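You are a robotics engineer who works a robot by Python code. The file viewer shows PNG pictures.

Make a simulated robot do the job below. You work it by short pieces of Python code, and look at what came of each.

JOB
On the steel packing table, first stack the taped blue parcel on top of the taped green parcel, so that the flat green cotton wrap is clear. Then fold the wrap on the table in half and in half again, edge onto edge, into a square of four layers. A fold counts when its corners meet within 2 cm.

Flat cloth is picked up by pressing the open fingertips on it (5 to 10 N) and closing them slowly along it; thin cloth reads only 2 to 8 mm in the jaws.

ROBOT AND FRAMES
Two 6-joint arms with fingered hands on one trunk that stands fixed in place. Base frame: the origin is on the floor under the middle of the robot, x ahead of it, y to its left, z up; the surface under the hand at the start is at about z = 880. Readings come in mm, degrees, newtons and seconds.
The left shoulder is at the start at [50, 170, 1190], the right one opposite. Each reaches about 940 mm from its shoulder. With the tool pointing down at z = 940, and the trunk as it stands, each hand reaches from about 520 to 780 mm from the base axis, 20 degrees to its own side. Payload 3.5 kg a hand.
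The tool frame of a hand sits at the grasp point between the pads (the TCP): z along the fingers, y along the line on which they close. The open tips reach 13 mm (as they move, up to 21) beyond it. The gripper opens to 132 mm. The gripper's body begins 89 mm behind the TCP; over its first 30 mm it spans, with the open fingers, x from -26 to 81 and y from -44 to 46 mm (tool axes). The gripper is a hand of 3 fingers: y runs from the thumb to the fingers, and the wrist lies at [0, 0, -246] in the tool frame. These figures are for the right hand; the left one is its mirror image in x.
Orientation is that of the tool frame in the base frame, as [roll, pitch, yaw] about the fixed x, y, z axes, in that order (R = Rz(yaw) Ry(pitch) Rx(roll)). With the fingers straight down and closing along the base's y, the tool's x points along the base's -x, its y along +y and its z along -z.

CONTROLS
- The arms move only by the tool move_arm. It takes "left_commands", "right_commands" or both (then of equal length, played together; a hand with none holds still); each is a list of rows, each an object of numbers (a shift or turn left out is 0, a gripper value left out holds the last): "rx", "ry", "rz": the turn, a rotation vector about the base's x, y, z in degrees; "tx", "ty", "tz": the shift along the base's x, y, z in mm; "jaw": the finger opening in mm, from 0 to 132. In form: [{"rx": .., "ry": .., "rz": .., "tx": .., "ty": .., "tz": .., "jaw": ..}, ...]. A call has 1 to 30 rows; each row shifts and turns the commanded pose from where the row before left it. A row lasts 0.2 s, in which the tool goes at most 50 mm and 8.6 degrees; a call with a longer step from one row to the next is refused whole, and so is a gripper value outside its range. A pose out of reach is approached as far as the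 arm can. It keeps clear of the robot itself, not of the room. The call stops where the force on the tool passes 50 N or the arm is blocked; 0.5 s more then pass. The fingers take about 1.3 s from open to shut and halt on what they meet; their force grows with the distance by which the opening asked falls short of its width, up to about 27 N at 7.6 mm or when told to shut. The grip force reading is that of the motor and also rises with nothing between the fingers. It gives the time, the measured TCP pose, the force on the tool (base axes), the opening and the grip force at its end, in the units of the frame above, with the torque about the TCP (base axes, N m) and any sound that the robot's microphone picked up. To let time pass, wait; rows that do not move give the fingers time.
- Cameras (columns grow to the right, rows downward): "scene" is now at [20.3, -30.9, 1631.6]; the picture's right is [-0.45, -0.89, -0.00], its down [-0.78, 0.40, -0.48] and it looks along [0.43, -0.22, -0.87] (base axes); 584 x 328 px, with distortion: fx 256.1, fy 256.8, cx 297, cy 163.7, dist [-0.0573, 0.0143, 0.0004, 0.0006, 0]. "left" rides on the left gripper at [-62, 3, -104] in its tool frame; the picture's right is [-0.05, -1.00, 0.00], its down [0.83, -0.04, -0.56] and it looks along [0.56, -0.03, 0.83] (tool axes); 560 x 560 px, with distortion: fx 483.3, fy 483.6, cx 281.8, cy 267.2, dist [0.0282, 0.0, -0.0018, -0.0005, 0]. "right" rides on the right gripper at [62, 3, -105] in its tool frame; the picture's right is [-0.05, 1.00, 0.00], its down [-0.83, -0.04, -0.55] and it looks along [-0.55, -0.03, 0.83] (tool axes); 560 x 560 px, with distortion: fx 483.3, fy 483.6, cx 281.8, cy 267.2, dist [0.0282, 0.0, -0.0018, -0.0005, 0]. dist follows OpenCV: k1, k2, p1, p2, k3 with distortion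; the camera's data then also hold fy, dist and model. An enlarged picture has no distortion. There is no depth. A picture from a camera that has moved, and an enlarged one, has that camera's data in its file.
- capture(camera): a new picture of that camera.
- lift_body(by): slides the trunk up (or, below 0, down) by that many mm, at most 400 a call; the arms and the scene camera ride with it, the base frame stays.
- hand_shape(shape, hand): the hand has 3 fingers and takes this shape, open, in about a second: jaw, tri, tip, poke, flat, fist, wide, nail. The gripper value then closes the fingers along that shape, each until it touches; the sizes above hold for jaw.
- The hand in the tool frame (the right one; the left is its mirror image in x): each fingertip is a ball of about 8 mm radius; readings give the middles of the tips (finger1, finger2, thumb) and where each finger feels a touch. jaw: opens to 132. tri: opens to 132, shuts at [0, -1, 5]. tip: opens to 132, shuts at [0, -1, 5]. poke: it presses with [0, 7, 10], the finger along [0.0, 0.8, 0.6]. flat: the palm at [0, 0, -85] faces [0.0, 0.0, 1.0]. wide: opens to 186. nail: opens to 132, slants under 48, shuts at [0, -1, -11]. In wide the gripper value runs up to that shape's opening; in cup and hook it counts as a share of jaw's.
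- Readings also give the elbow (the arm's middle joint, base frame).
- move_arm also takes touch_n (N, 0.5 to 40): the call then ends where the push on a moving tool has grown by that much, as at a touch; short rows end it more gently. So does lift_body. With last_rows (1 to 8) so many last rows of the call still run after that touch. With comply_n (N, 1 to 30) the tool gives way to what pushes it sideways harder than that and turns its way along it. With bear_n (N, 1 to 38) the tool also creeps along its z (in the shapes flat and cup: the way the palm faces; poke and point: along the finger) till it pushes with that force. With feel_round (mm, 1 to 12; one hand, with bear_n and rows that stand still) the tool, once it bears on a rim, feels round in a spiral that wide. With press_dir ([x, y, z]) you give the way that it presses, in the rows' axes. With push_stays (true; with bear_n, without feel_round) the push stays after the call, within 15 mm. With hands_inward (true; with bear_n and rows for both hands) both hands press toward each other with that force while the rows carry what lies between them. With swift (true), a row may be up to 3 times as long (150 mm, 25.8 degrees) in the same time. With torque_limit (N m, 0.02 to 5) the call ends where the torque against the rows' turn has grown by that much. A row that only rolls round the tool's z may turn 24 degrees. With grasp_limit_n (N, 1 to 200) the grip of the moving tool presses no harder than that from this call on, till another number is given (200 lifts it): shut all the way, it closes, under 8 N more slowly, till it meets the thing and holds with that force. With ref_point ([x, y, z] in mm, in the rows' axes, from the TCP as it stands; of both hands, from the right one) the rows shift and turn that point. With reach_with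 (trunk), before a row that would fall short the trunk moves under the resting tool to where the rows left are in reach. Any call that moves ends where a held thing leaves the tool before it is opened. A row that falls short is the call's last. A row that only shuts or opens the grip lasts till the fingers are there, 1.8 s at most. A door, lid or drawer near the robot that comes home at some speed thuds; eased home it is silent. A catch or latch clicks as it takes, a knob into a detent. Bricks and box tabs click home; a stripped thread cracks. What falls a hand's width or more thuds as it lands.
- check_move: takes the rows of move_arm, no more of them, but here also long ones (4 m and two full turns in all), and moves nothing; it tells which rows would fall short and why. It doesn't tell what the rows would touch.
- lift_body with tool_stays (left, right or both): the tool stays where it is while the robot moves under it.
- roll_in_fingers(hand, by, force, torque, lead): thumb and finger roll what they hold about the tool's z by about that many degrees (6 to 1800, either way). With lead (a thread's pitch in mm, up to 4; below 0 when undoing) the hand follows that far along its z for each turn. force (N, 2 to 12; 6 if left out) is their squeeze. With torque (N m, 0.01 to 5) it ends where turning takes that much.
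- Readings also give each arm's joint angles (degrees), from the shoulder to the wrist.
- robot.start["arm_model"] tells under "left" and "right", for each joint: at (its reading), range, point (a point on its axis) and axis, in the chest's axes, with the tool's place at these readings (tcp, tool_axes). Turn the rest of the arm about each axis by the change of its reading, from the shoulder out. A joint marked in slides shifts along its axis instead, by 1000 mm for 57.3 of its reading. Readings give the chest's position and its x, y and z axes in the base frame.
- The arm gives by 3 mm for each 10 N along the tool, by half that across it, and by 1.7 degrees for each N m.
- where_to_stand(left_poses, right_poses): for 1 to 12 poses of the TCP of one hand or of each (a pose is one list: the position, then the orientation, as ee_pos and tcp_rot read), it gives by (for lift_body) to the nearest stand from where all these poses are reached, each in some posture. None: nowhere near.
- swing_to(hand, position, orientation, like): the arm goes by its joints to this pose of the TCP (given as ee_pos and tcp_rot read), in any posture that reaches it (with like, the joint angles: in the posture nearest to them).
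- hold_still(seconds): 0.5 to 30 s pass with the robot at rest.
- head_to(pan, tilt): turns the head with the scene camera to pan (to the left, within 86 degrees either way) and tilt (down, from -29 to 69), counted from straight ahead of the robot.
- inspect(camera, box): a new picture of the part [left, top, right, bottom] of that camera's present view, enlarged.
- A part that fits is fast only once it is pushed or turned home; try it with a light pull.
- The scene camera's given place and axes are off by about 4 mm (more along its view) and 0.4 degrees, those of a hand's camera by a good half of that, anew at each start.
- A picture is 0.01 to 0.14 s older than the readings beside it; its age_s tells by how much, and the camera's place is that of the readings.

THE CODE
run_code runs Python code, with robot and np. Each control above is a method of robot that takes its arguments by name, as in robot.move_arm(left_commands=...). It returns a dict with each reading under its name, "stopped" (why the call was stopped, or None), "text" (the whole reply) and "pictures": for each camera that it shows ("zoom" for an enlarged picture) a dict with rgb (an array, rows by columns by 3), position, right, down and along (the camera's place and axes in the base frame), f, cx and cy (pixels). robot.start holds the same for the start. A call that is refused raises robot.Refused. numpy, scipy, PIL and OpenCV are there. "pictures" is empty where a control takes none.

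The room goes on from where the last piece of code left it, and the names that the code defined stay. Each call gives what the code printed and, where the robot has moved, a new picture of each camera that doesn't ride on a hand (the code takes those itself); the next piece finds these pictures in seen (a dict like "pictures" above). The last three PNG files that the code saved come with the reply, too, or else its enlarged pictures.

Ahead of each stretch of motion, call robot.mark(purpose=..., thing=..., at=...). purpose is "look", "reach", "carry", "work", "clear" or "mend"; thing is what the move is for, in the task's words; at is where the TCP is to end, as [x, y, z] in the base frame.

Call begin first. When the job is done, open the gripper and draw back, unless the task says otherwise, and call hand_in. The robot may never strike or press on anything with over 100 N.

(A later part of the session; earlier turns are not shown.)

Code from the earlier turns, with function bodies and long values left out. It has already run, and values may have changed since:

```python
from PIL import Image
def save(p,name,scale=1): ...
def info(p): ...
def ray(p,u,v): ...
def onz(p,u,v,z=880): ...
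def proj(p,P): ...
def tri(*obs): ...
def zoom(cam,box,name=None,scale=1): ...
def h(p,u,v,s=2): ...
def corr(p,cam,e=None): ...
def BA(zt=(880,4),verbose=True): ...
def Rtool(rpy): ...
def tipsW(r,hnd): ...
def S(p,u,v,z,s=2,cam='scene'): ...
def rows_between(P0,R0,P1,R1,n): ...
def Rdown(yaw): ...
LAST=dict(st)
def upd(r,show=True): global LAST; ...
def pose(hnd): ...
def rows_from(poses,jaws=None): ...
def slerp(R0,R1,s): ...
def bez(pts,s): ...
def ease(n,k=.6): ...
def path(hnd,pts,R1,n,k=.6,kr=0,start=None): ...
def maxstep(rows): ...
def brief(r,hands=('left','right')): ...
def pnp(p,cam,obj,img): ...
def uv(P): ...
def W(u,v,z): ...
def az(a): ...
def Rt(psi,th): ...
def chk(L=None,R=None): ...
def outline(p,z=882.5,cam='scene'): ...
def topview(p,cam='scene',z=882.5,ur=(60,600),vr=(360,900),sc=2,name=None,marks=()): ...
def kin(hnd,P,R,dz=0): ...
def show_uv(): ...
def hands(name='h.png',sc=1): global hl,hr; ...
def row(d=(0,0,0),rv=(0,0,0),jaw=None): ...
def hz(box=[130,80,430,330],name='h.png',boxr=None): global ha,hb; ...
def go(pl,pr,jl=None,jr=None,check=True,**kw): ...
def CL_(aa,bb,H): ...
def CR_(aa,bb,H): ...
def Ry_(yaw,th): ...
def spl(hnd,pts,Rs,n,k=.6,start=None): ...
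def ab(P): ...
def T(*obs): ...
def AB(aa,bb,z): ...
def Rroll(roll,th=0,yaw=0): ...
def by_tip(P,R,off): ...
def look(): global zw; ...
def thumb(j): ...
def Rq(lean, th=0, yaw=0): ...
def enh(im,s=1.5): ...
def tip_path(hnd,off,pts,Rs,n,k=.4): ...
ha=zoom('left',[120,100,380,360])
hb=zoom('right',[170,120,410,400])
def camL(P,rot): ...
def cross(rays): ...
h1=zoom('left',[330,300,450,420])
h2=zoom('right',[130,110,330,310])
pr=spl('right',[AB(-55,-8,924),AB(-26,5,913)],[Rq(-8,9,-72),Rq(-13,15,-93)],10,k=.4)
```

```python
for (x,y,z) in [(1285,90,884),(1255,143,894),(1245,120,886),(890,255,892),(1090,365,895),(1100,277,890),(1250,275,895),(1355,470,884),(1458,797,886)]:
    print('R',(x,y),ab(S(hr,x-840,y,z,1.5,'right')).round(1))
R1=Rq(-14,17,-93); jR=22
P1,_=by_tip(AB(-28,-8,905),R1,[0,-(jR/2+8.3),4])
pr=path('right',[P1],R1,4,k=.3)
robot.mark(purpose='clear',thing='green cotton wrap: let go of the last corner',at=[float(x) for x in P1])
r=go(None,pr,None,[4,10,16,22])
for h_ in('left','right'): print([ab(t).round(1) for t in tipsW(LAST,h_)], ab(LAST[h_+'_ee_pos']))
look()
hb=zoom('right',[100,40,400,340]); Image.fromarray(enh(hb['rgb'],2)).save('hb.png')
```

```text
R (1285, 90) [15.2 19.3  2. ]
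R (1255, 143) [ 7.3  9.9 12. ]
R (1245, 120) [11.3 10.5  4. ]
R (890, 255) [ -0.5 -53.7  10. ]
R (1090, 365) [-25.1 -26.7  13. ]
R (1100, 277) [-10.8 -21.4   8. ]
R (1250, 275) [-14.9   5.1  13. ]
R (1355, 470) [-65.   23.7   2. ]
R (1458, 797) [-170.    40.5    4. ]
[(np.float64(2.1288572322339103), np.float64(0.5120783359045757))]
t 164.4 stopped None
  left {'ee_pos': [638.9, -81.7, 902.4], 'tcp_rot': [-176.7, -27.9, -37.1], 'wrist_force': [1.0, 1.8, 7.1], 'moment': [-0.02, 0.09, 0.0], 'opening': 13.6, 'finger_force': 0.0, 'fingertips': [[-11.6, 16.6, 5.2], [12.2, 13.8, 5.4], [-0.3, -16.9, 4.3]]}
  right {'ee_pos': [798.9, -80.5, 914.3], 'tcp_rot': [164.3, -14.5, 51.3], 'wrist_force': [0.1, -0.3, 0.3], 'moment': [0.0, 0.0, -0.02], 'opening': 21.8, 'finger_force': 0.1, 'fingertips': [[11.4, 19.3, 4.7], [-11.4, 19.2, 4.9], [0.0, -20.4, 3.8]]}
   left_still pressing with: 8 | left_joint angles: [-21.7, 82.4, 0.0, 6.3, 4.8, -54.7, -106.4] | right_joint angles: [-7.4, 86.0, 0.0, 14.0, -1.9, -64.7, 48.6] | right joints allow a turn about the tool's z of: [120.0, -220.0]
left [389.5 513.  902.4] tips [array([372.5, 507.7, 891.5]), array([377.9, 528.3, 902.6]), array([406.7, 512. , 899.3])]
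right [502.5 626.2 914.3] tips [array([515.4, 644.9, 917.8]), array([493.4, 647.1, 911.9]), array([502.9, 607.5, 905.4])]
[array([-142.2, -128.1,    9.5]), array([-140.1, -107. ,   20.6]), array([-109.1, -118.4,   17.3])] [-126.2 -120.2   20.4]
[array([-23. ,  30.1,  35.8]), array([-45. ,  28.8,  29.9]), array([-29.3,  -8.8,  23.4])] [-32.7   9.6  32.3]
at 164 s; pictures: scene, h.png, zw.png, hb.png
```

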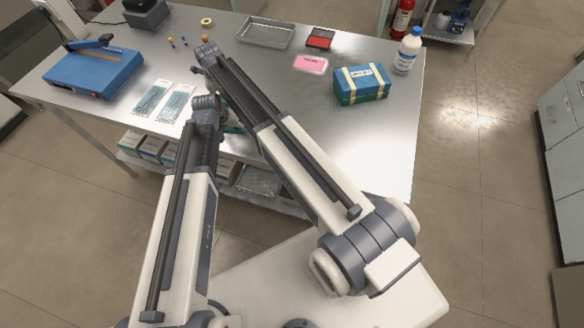

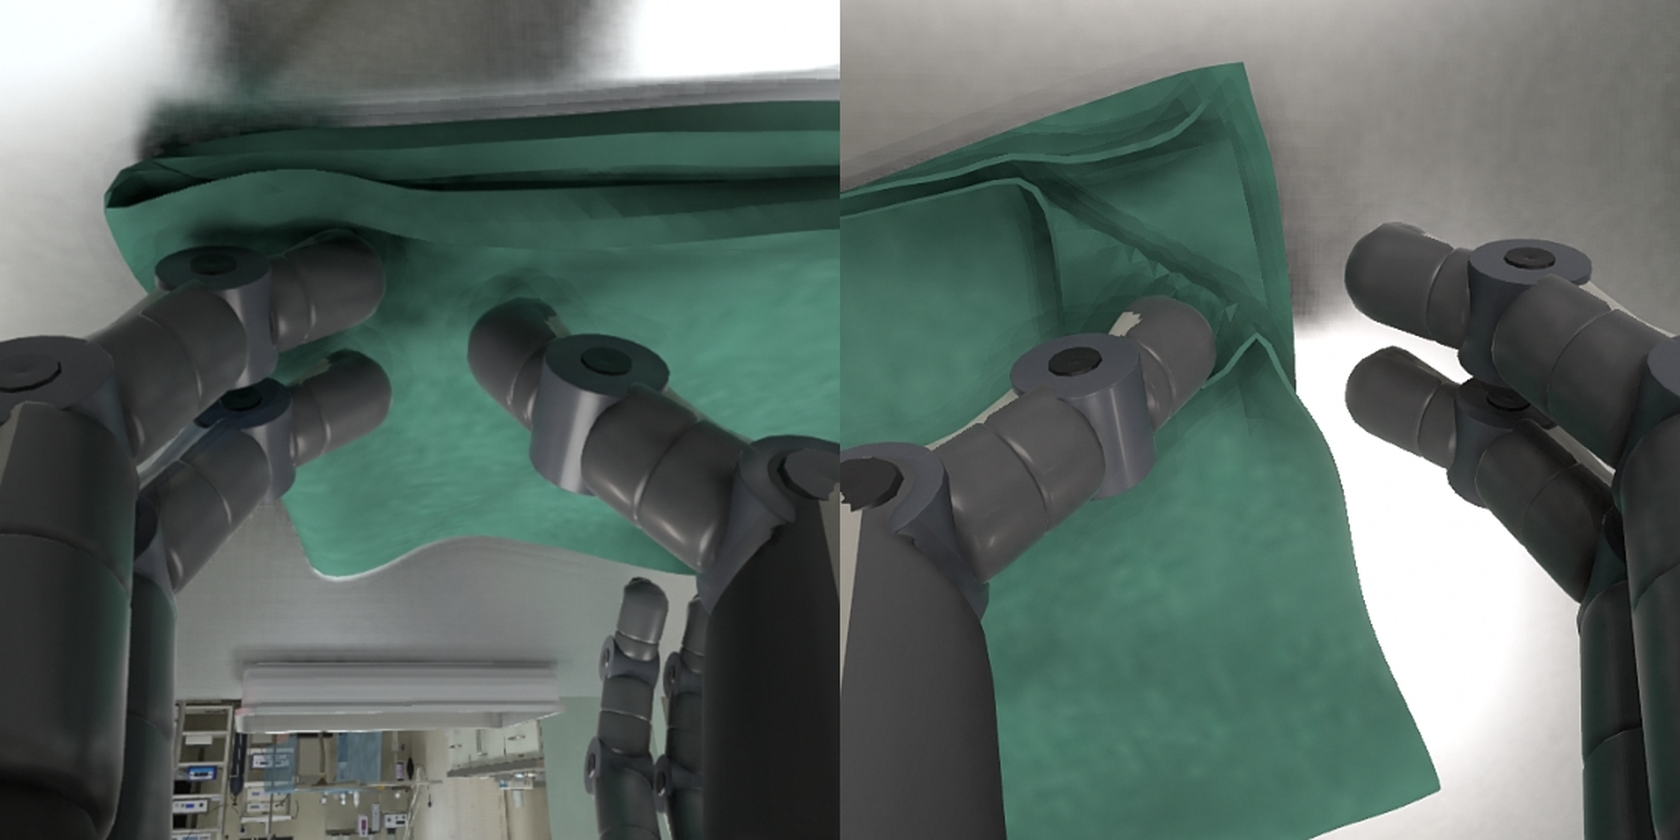

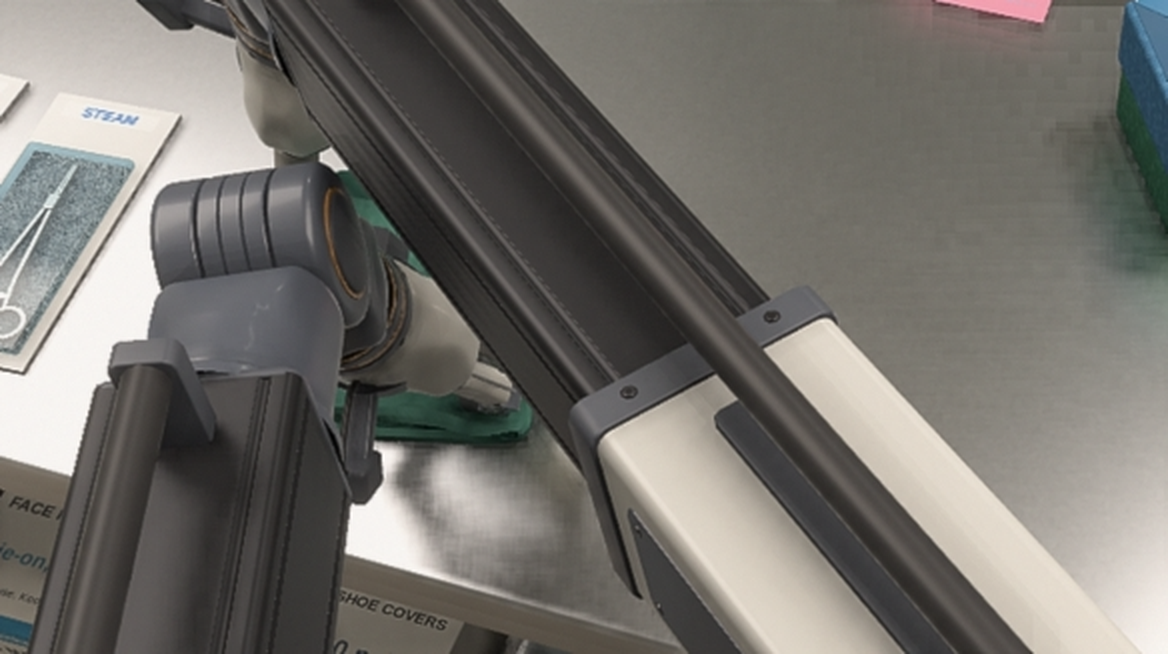

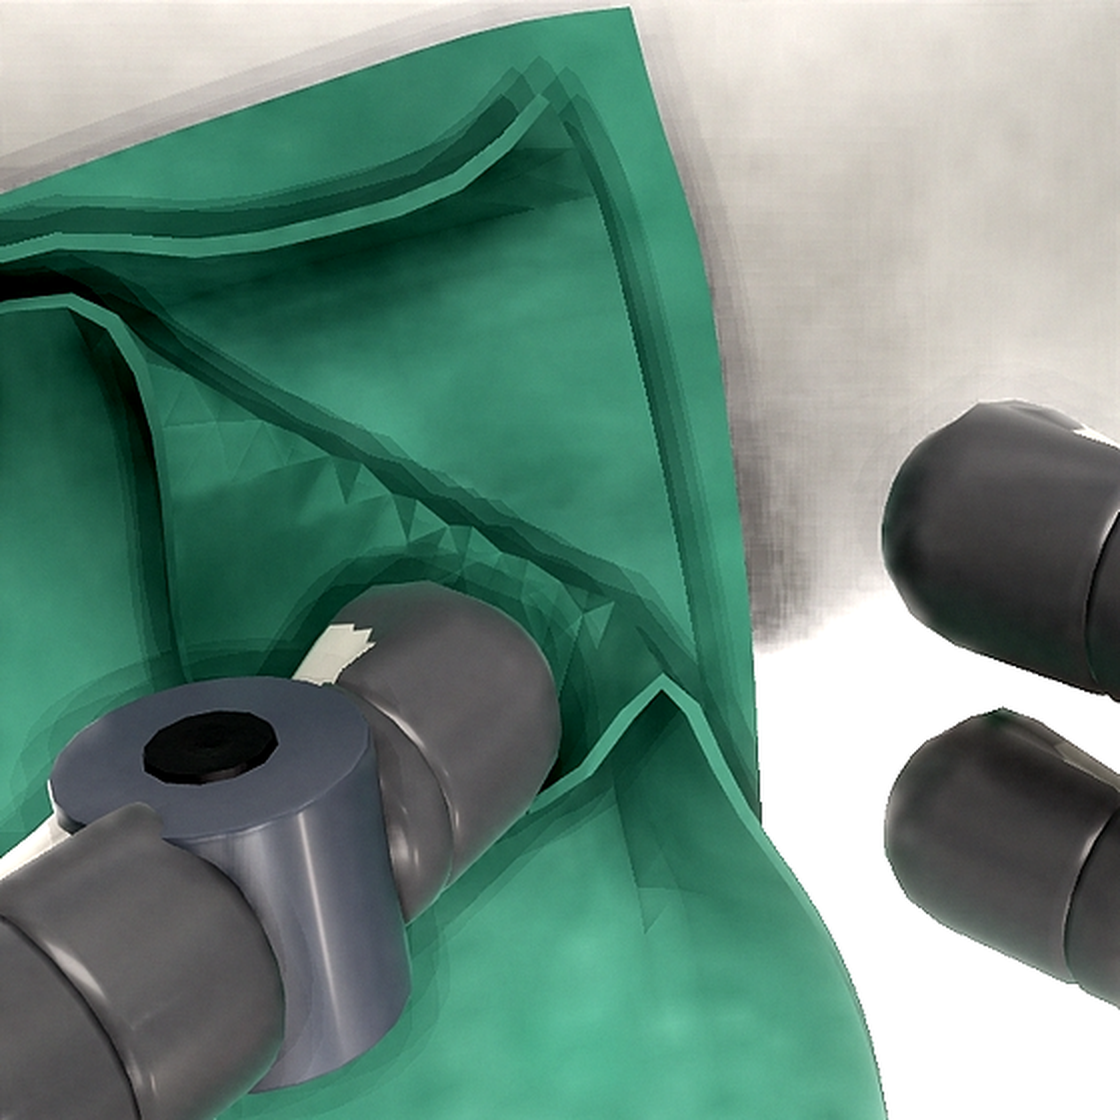

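```python
offT=np.array(LAST['right_fingertips'][2])
pr=tip_path('right',offT,[AB(-45,-14,911),AB(-66,-24,906)],[Rq(-13,13,-90),Rq(-12,10,-86)],5)
print([kin('right',*p) for p in pr])
robot.mark(purpose='reach',thing='green cotton wrap: dog-ear at the last corner',at=[float(x) for x in pr[-1][0]])
r=go(None,pr)
for h_ in('left','right'): print([ab(t).round(1) for t in tipsW(LAST,h_)], ab(LAST[h_+'_ee_pos']))
hb_old=hb
look()
hb=zoom('right',[100,0,400,300]); Image.fromarray(enh(hb['rgb'],2)).save('hb.png')
```

```text
[(667, 65), (666, 66), (666, 68), (664, 69), (660, 70), (657, 71)]
[(np.float64(9.8301509496499), np.float64(2.4440935301094857))]
t 165.9 stopped None
  left {'ee_pos': [638.6, -82.0, 902.6], 'tcp_rot': [-176.7, -27.9, -37.1], 'wrist_force': [0.1, 0.3, 7.5], 'moment': [-0.04, 0.1, 0.0], 'opening': 12.8, 'finger_force': 0.0, 'fingertips': [[-12.5, 15.5, 3.9], [12.2, 13.8, 5.4], [-0.3, -16.9, 4.3]]}
  right {'ee_pos': [767.3, -99.5, 913.0], 'tcp_rot': [168.8, -11.5, 58.7], 'wrist_force': [-0.5, -0.5, -0.1], 'moment': [-0.02, 0.01, -0.02], 'opening': 22.2, 'finger_force': 0.0, 'fingertips': [[11.4, 19.3, 4.7], [-11.4, 19.2, 4.9], [0.0, -20.4, 3.8]]}
   left_still pressing with: 8 | left_joint angles: [-21.7, 82.4, 0.0, 6.3, 4.8, -54.7, -106.4] | right_joint angles: [-4.7, 86.5, 0.0, 13.4, 2.7, -70.8, 36.6] | right joints allow a turn about the tool's z of: [130.0, -200.0]
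left [389.1 513.  902.6] tips [array([372.9, 506.2, 892.5]), array([377.5, 528.3, 902.8]), array([406.3, 512. , 899.5])]
right [466.8 617.  913. ] tips [array([482.4, 633.7, 914.4]), array([460.7, 638.8, 909.7]), array([463.9, 597.9, 905.5])]
[array([-141.6, -129.6,   10.5]), array([-140.5, -107. ,   20.8]), array([-109.5, -118.5,   17.5])] [-126.6 -120.3   20.6]
[array([-53.8,  13.8,  32.4]), array([-76. ,  15.3,  27.7]), array([-66.3, -24.5,  23.5])] [-66.5  -5.2  31. ]
at 166 s; pictures: scene, h.png, zw.png, hb.png
```

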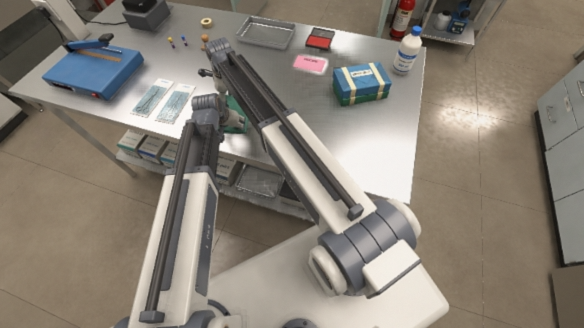

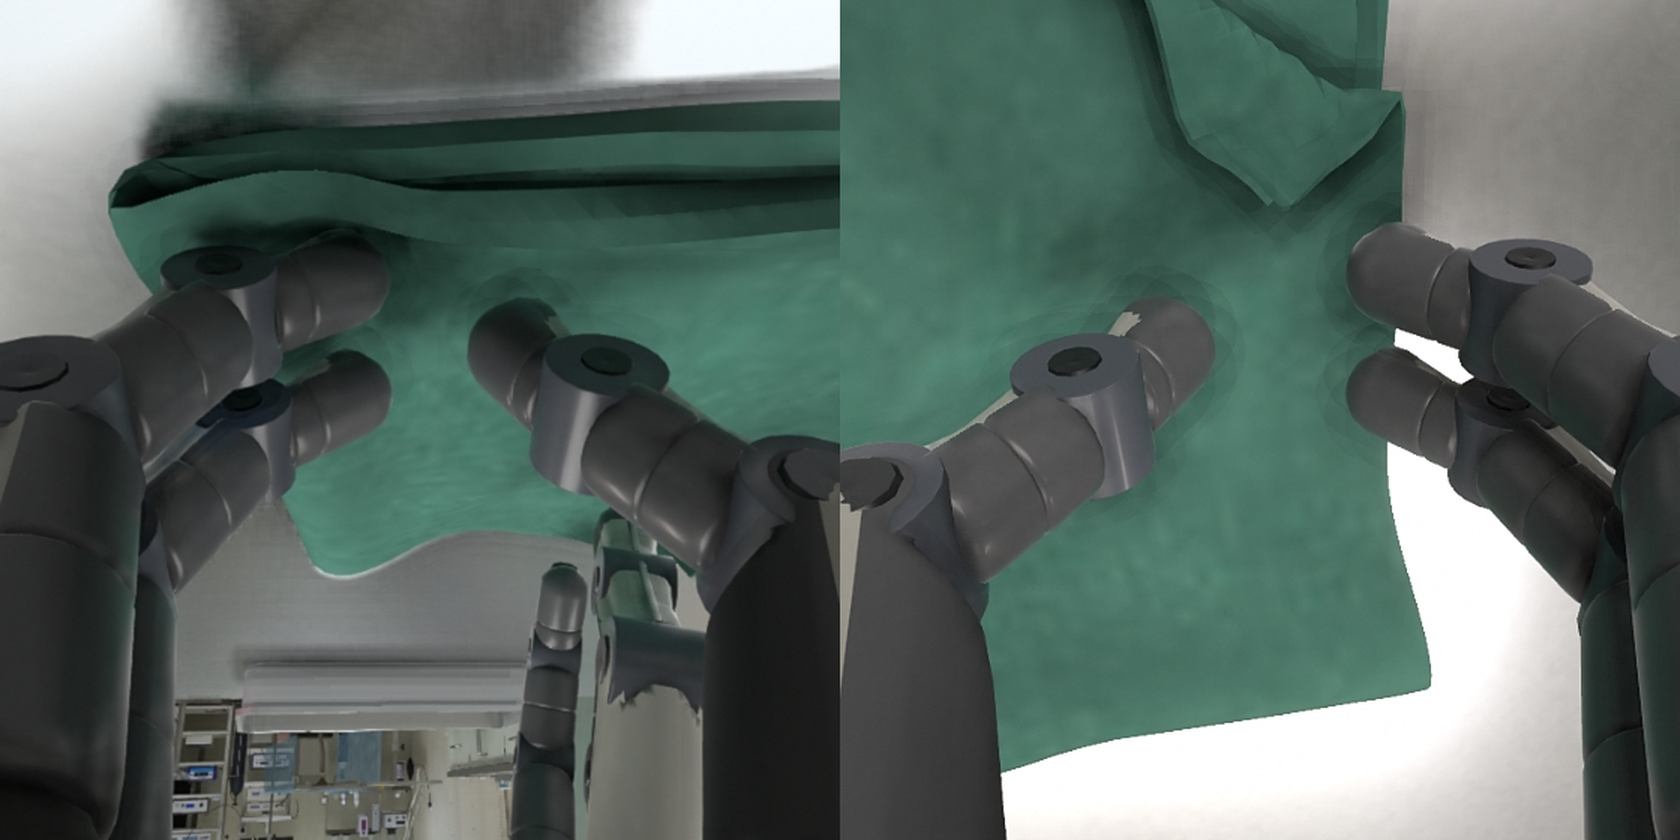

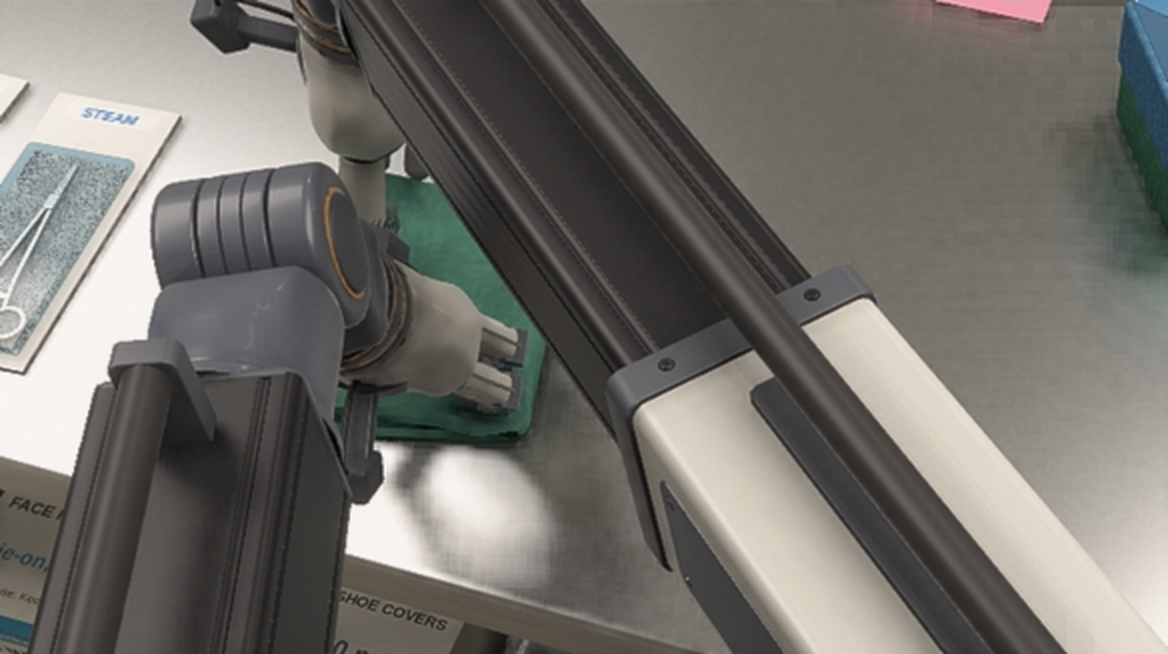

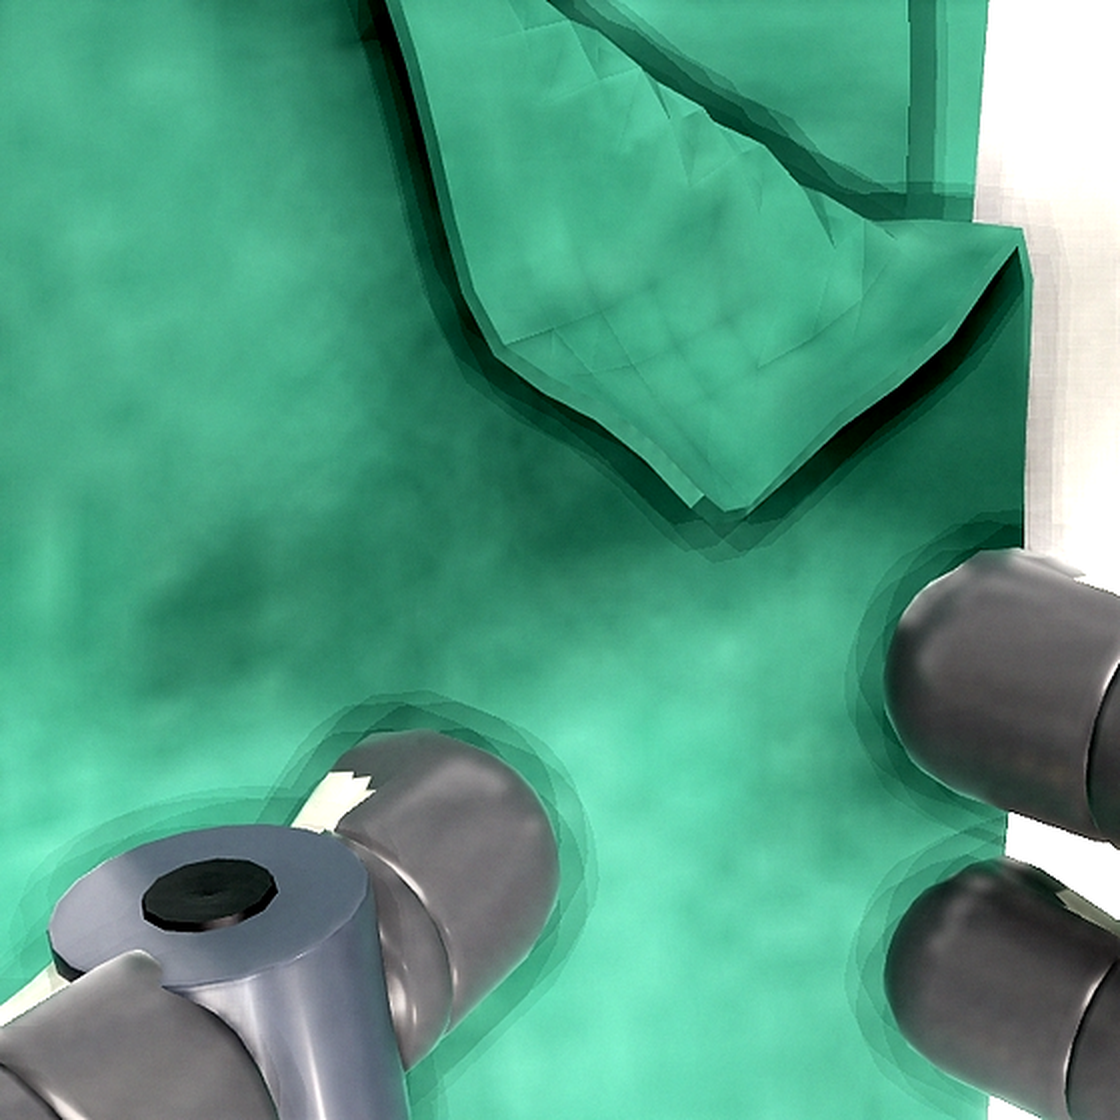

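```python
print(T(('right',hb_old,662,680,2),('right',hb,1021,230,2)))
print(T(('right',hb_old,535,812,2),('right',hb,835,440,2)))
for (x,y,z) in [(735,515,892),(700,503,890),(495,355,892),(390,0,893),(550,0,890),(865,215,891),(835,440,894),(940,345,896),(1030,280,888),(1025,540,887)]:
    print((x,y),ab(S(hb,x,y,z,2,'right')).round(1))
for (x,y,z) in [(542,98,2),(630,8,884),(70,298,893),(150,385,893)]:
    if z>10: print('old',(x,y),ab(S(hb_old,x,y,z,2,'right')).round(1))
h2=zoom('right',[230,80,340,190]); Image.fromarray(enh(h2['rgb'],2)).save('h2.png')
```

```text
(array([-25.4,   5.8,  49.1]), [3.1, 3.1])
(array([-35.8,  -0.8,  36.3]), [3.7, 3.7])
(735, 515) [-45.    1.9  10. ]
(700, 503) [-44.3  -0.4   8. ]
(495, 355) [-33.5 -15.1  10. ]
(390, 0) [-11.8 -20.7  11. ]
(550, 0) [-11.4 -10.    8. ]
(865, 215) [-24.9  11.6   9. ]
(835, 440) [-39.8   8.8  12. ]
(940, 345) [-33.5  15.8  14. ]
(1030, 280) [-29.4  25.2   6. ]
(1025, 540) [-48.5  26.2   5. ]
old (630, 8) [13.8 19.3  2. ]
old (70, 298) [  1.3 -24.5  11. ]
old (150, 385) [ -5.2 -20.9  11. ]
at 166 s; pictures: h2.png
```

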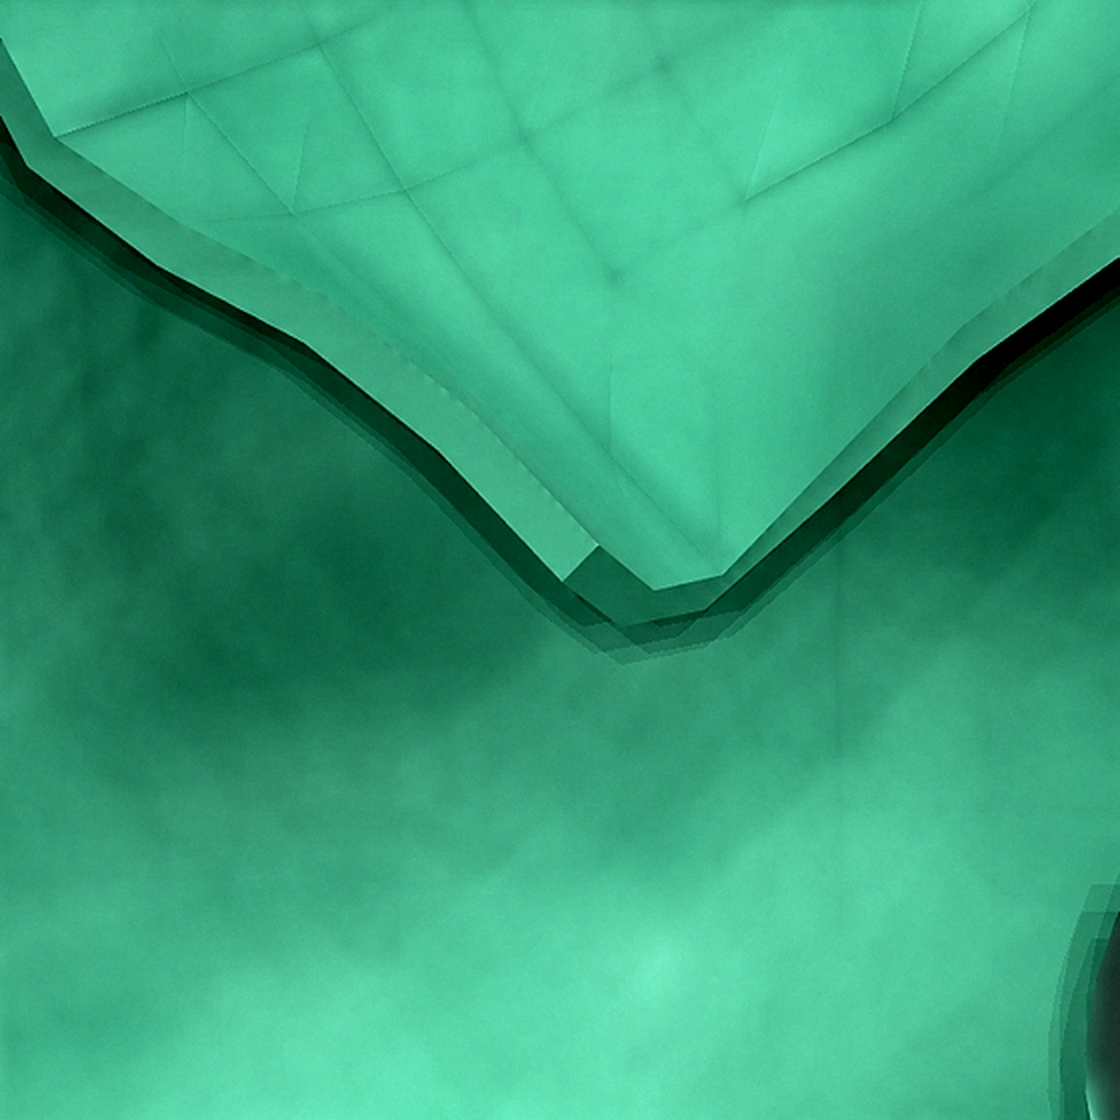

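```python
h1=zoom('left',[380,310,490,420]); Image.fromarray(enh(h1['rgb'],2)).save('h2.png')
for nm,(x,y) in dict(C=(725,515),peak=(1021,230),kink=(495,355)).items():
    print(nm,[(z-882,ab(S(hb,x,y,z,2,'right')).round()[:2],(proj(corr(h1,'left'),S(hb,x,y,z,2,'right'))*2).round()) for z in (888,894,900,906)])
```

```text
C [(6, array([-45.,   2.]), array([633., 357.])), (12, array([-45.,   1.]), array([680., 470.])), (18, array([-44.,  -1.]), array([728., 587.])), (24, array([-43.,  -2.]), array([778., 707.]))]
peak [(6, array([-26.,  24.]), array([859., 497.])), (12, array([-26.,  22.]), array([897., 597.])), (18, array([-26.,  20.]), array([935., 701.])), (24, array([-26.,  18.]), array([975., 810.]))]
kink [(6, array([-34., -15.]), array([1013.,  232.])), (12, array([-33., -15.]), array([1051.,  355.])), (18, array([-33., -16.]), array([1091.,  482.])), (24, array([-33., -16.]), array([1131.,  613.]))]
at 166 s; pictures: h2.png
```

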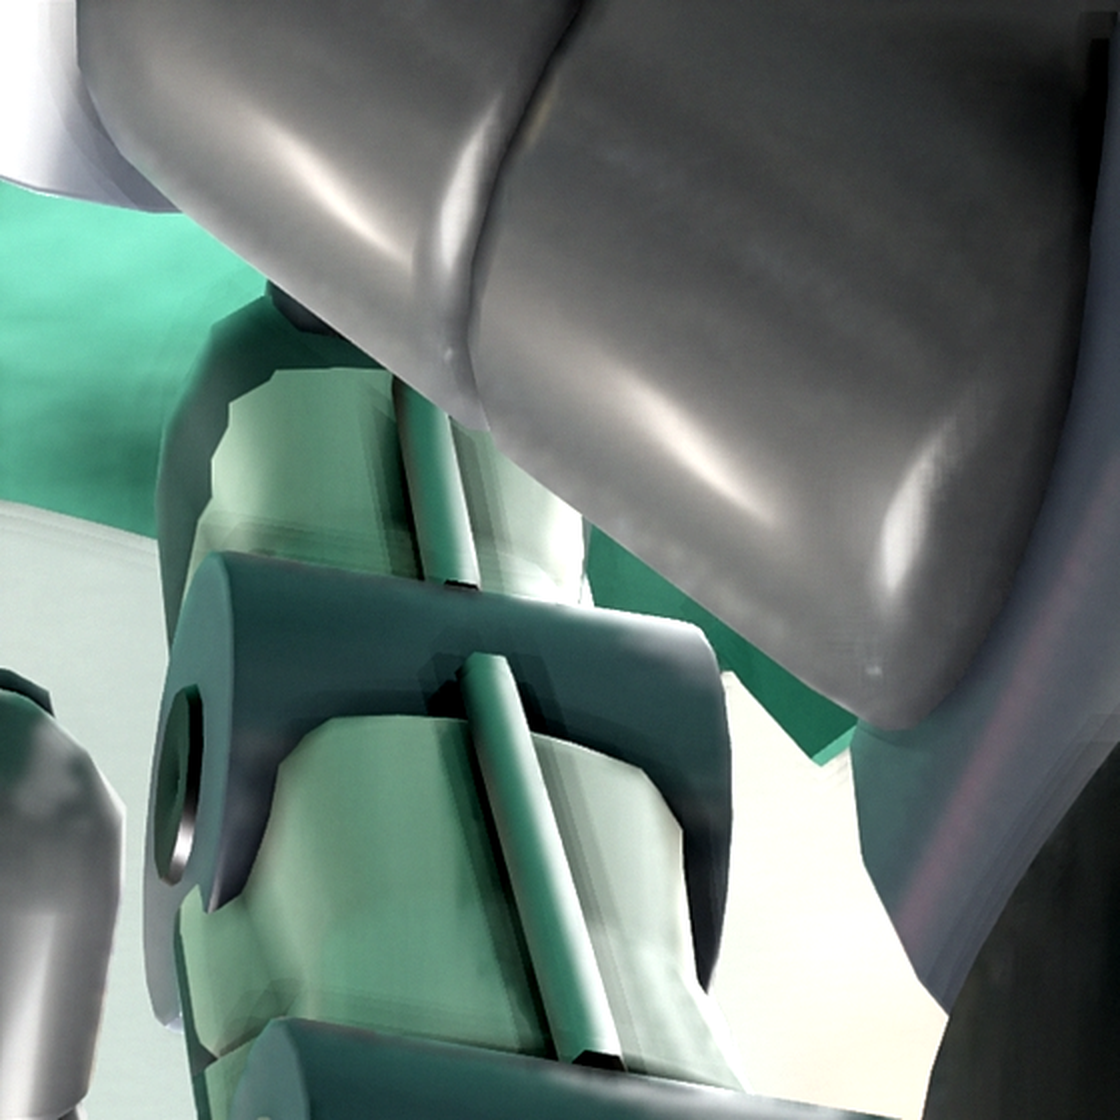

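```python
pr=tip_path('right',offT,[AB(-57,-9,901),AB(-36,-2,900),AB(-12,2,899),AB(12,4,900)],[Rq(-12,11,-86),Rq(-13,13,-86),Rq(-16,15,-86),Rq(-19,18,-86)],12)
print([kin('right',*p) for p in pr])
robot.mark(purpose='work',thing='green cotton wrap: tip the dog-ear flat',at=[float(x) for x in pr[-1][0]])
r=go(None,pr)
for h_ in('left','right'): print([ab(t).round(1) for t in tipsW(LAST,h_)], ab(LAST[h_+'_ee_pos']))
look()
hb=zoom('right',[100,120,400,420]); Image.fromarray(enh(hb['rgb'],2)).save('hb.png')
```

```text
[(655, 71), (659, 71), (664, 70), (669, 70), (674, 70), (678, 69), (681, 68), (684, 66), (686, 65), (686, 63), (687, 62), (687, 60), (687, 59)]
[(np.float64(9.487295090830878), np.float64(1.46668985616727))]
right hand would fall short: row 11, 12 (row 11: the arm would meet the other arm; short by 4.0 mm and 1.0 degrees; the last pose is in reach with the trunk moved by -50.0 mm; with reach_with the robot looks for a place from which the rows are in reach)
right fingertips at the last pose, as now bent (base frame): [[858.0, -53.0, 915.0], [846.0, -73.0, 908.0], [822.0, -41.0, 900.0]]
[(655, 71), (659, 71), (664, 70), (669, 70), (674, 70), (678, 69), (681, 68), (684, 66), (686, 65), (686, 63), (687, 62), (687, 60), (687, 59)]
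[array([-141.6, -129.6,   10.5]), array([-140.5, -107. ,   20.8]), array([-109.5, -118.5,   17.5])] [-126.6 -120.3   20.6]
[array([-53.8,  13.8,  32.4]), array([-76. ,  15.3,  27.7]), array([-66.3, -24.5,  23.5])] [-66.5  -5.2  31. ]
at 166 s; pictures: scene, h.png, zw.png, hb.png
```

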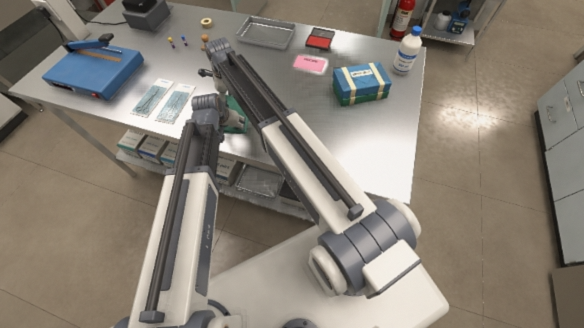

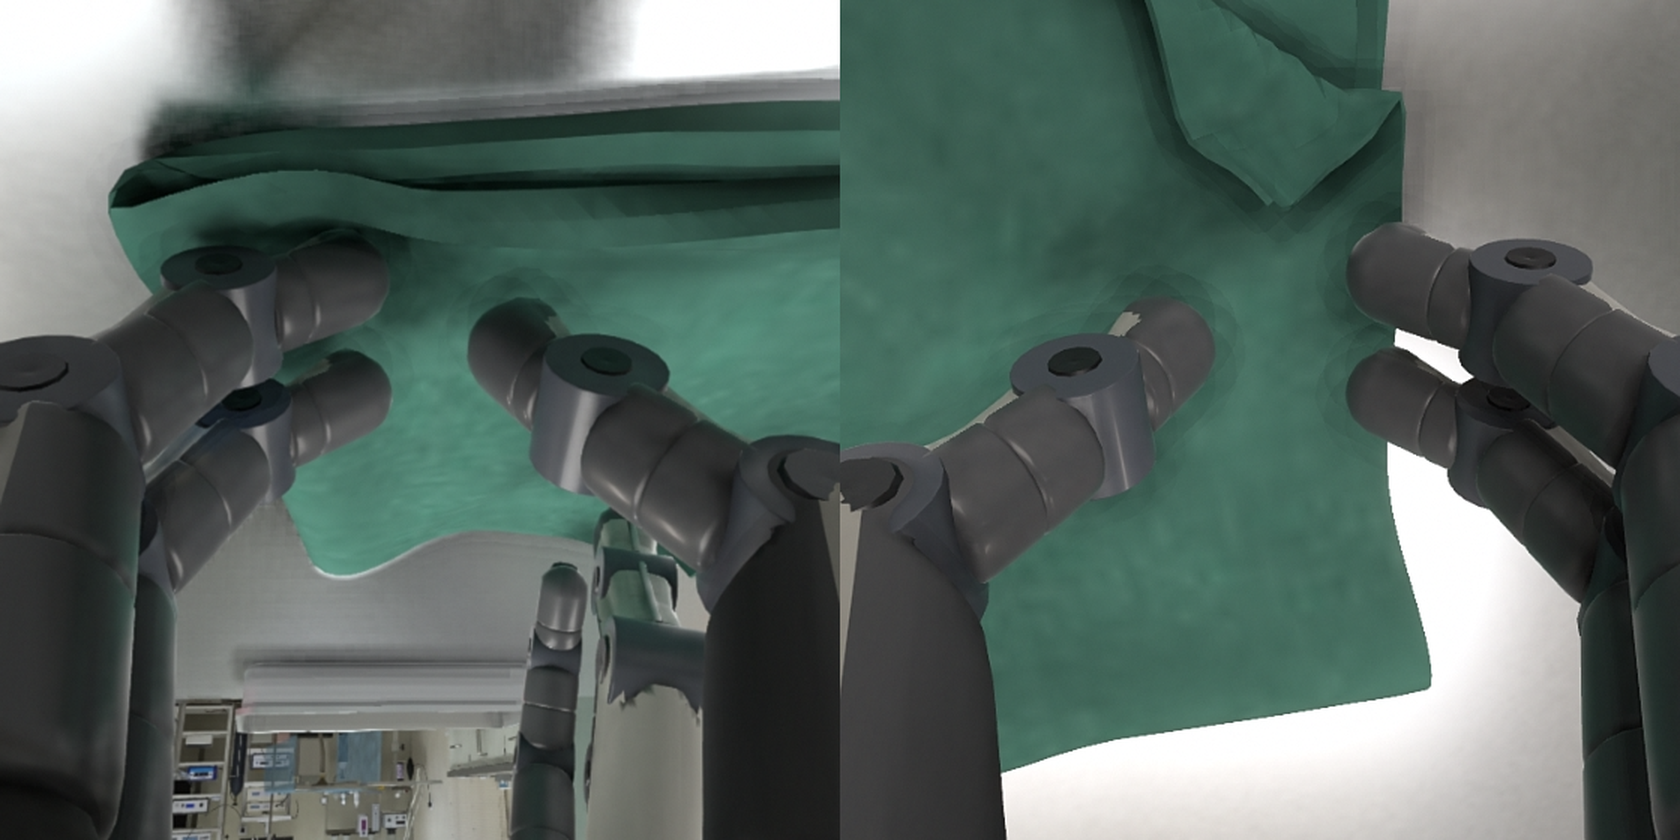

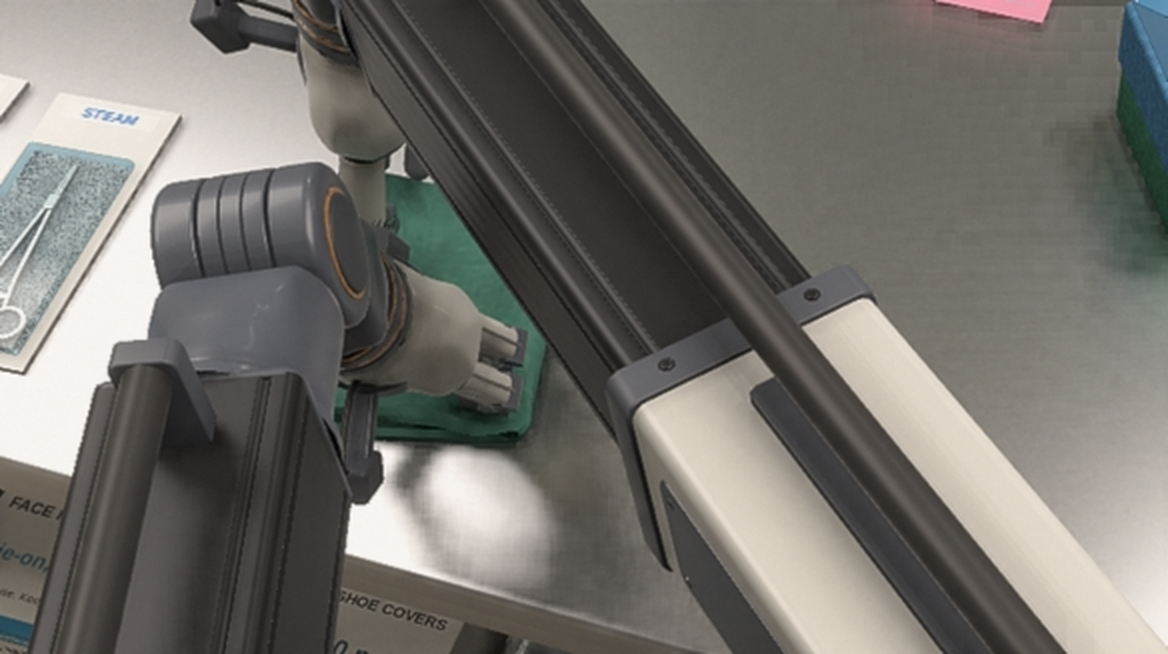

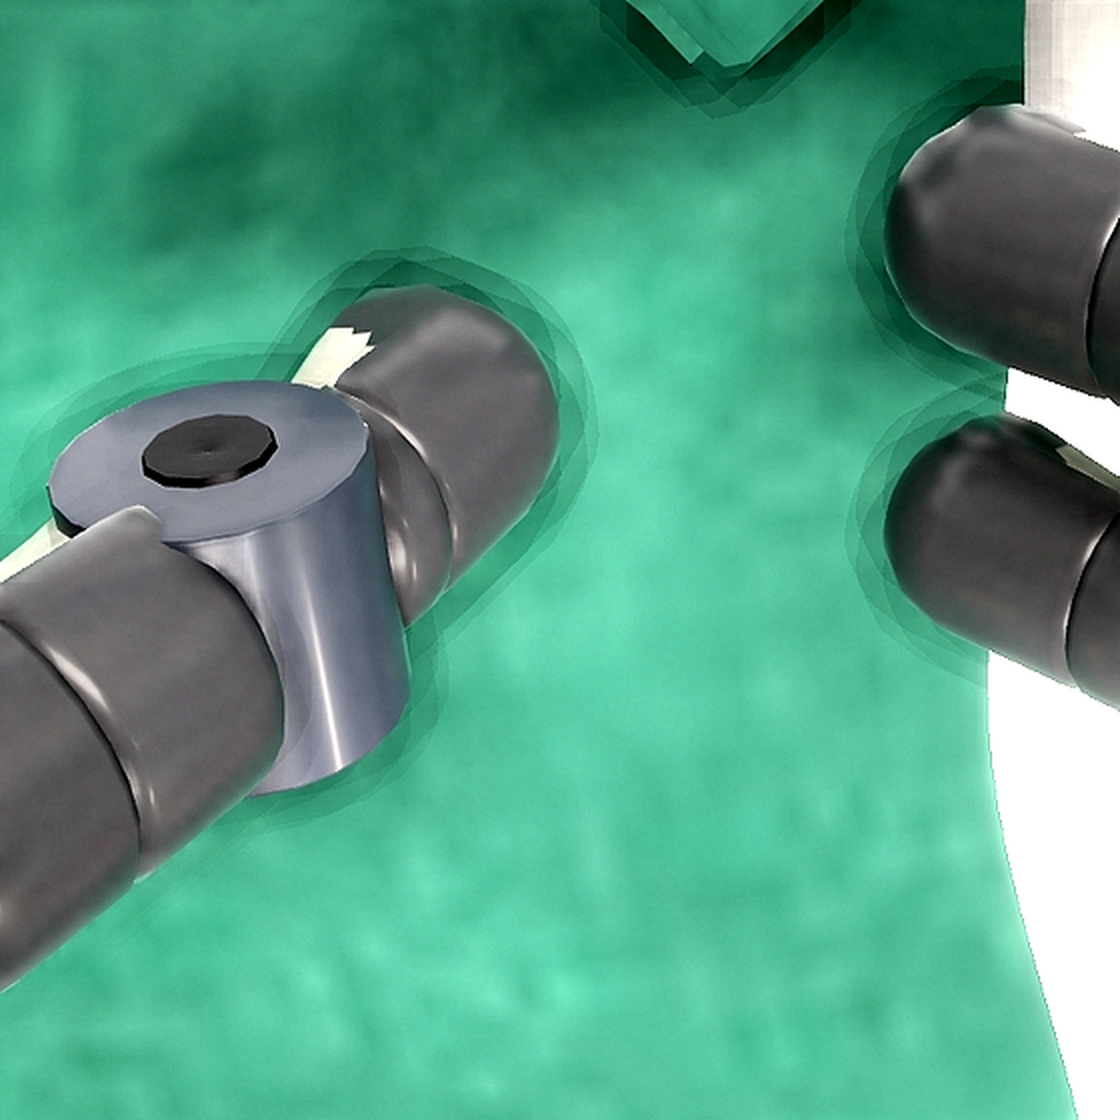

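```python
pr=tip_path('right',offT,[AB(-57,-9,901),AB(-36,-2,900),AB(-12,2,899),AB(10,4,900)],[Rq(-14,10,-84),Rq(-18,10,-81),Rq(-23,10,-78),Rq(-28,10,-75)],12)
print([kin('right',*p) for p in pr])
robot.mark(purpose='work',thing='green cotton wrap: tip the dog-ear flat',at=[float(x) for x in pr[-1][0]])
r=go(None,pr)
for h_ in('left','right'): print([ab(t).round(1) for t in tipsW(LAST,h_)], ab(LAST[h_+'_ee_pos']))
look()
hb=zoom('right',[100,120,400,420]); Image.fromarray(enh(hb['rgb'],2)).save('hb.png')
```

```text
[(655, 71), (658, 70), (663, 70), (668, 70), (672, 69), (676, 68), (679, 67), (682, 65), (684, 64), (686, 62), (687, 61), (688, 60), (689, 59)]
[(np.float64(9.964002770757295), np.float64(2.1146843574094243))]
t 168.7 stopped None
  left {'ee_pos': [640.4, -82.7, 901.6], 'tcp_rot': [-176.8, -27.9, -37.1], 'wrist_force': [-0.6, 0.0, 7.9], 'moment': [-0.11, 0.14, 0.0], 'opening': 13.3, 'finger_force': 0.0, 'fingertips': [[-12.5, 15.5, 3.9], [12.2, 13.8, 5.4], [-0.3, -16.9, 4.3]]}
  right {'ee_pos': [835.0, -51.8, 909.1], 'tcp_rot': [163.2, -24.6, 70.7], 'wrist_force': [0.7, -0.1, 0.3], 'moment': [-0.03, -0.01, -0.02], 'opening': 22.2, 'finger_force': 0.0, 'fingertips': [[11.4, 19.3, 4.7], [-11.4, 19.2, 4.9], [0.0, -20.4, 3.8]]}
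   left_still pressing with: 8 | left_joint angles: [-21.8, 82.4, 0.0, 6.3, 4.9, -54.6, -106.3] | right_joint angles: [-4.1, 84.5, 0.0, 15.5, 16.9, -59.6, 21.6] | right joints allow a turn about the tool's z of: [150.0, -190.0]
left [389.9 514.7 901.6] tips [array([373.6, 507.9, 891.5]), array([378.3, 530. , 901.9]), array([407. , 513.8, 898.5])]
right [548.3 631.9 909.1] tips [array([565.7, 645.6, 914.8]), array([547. , 654.3, 905.1]), array([544.1, 613.5, 900.4])]
[array([-141.1, -127.7,    9.5]), array([-140. , -105.2,   19.9]), array([-109.1, -116.6,   16.5])] [-126.1 -118.4   19.6]
[array([26.6, 38.8, 32.8]), array([ 6.7, 44.5, 23.1]), array([10.3,  3.7, 18.4])] [11.6 22.5 27.1]
at 169 s; pictures: scene, h.png, zw.png, hb.png
```

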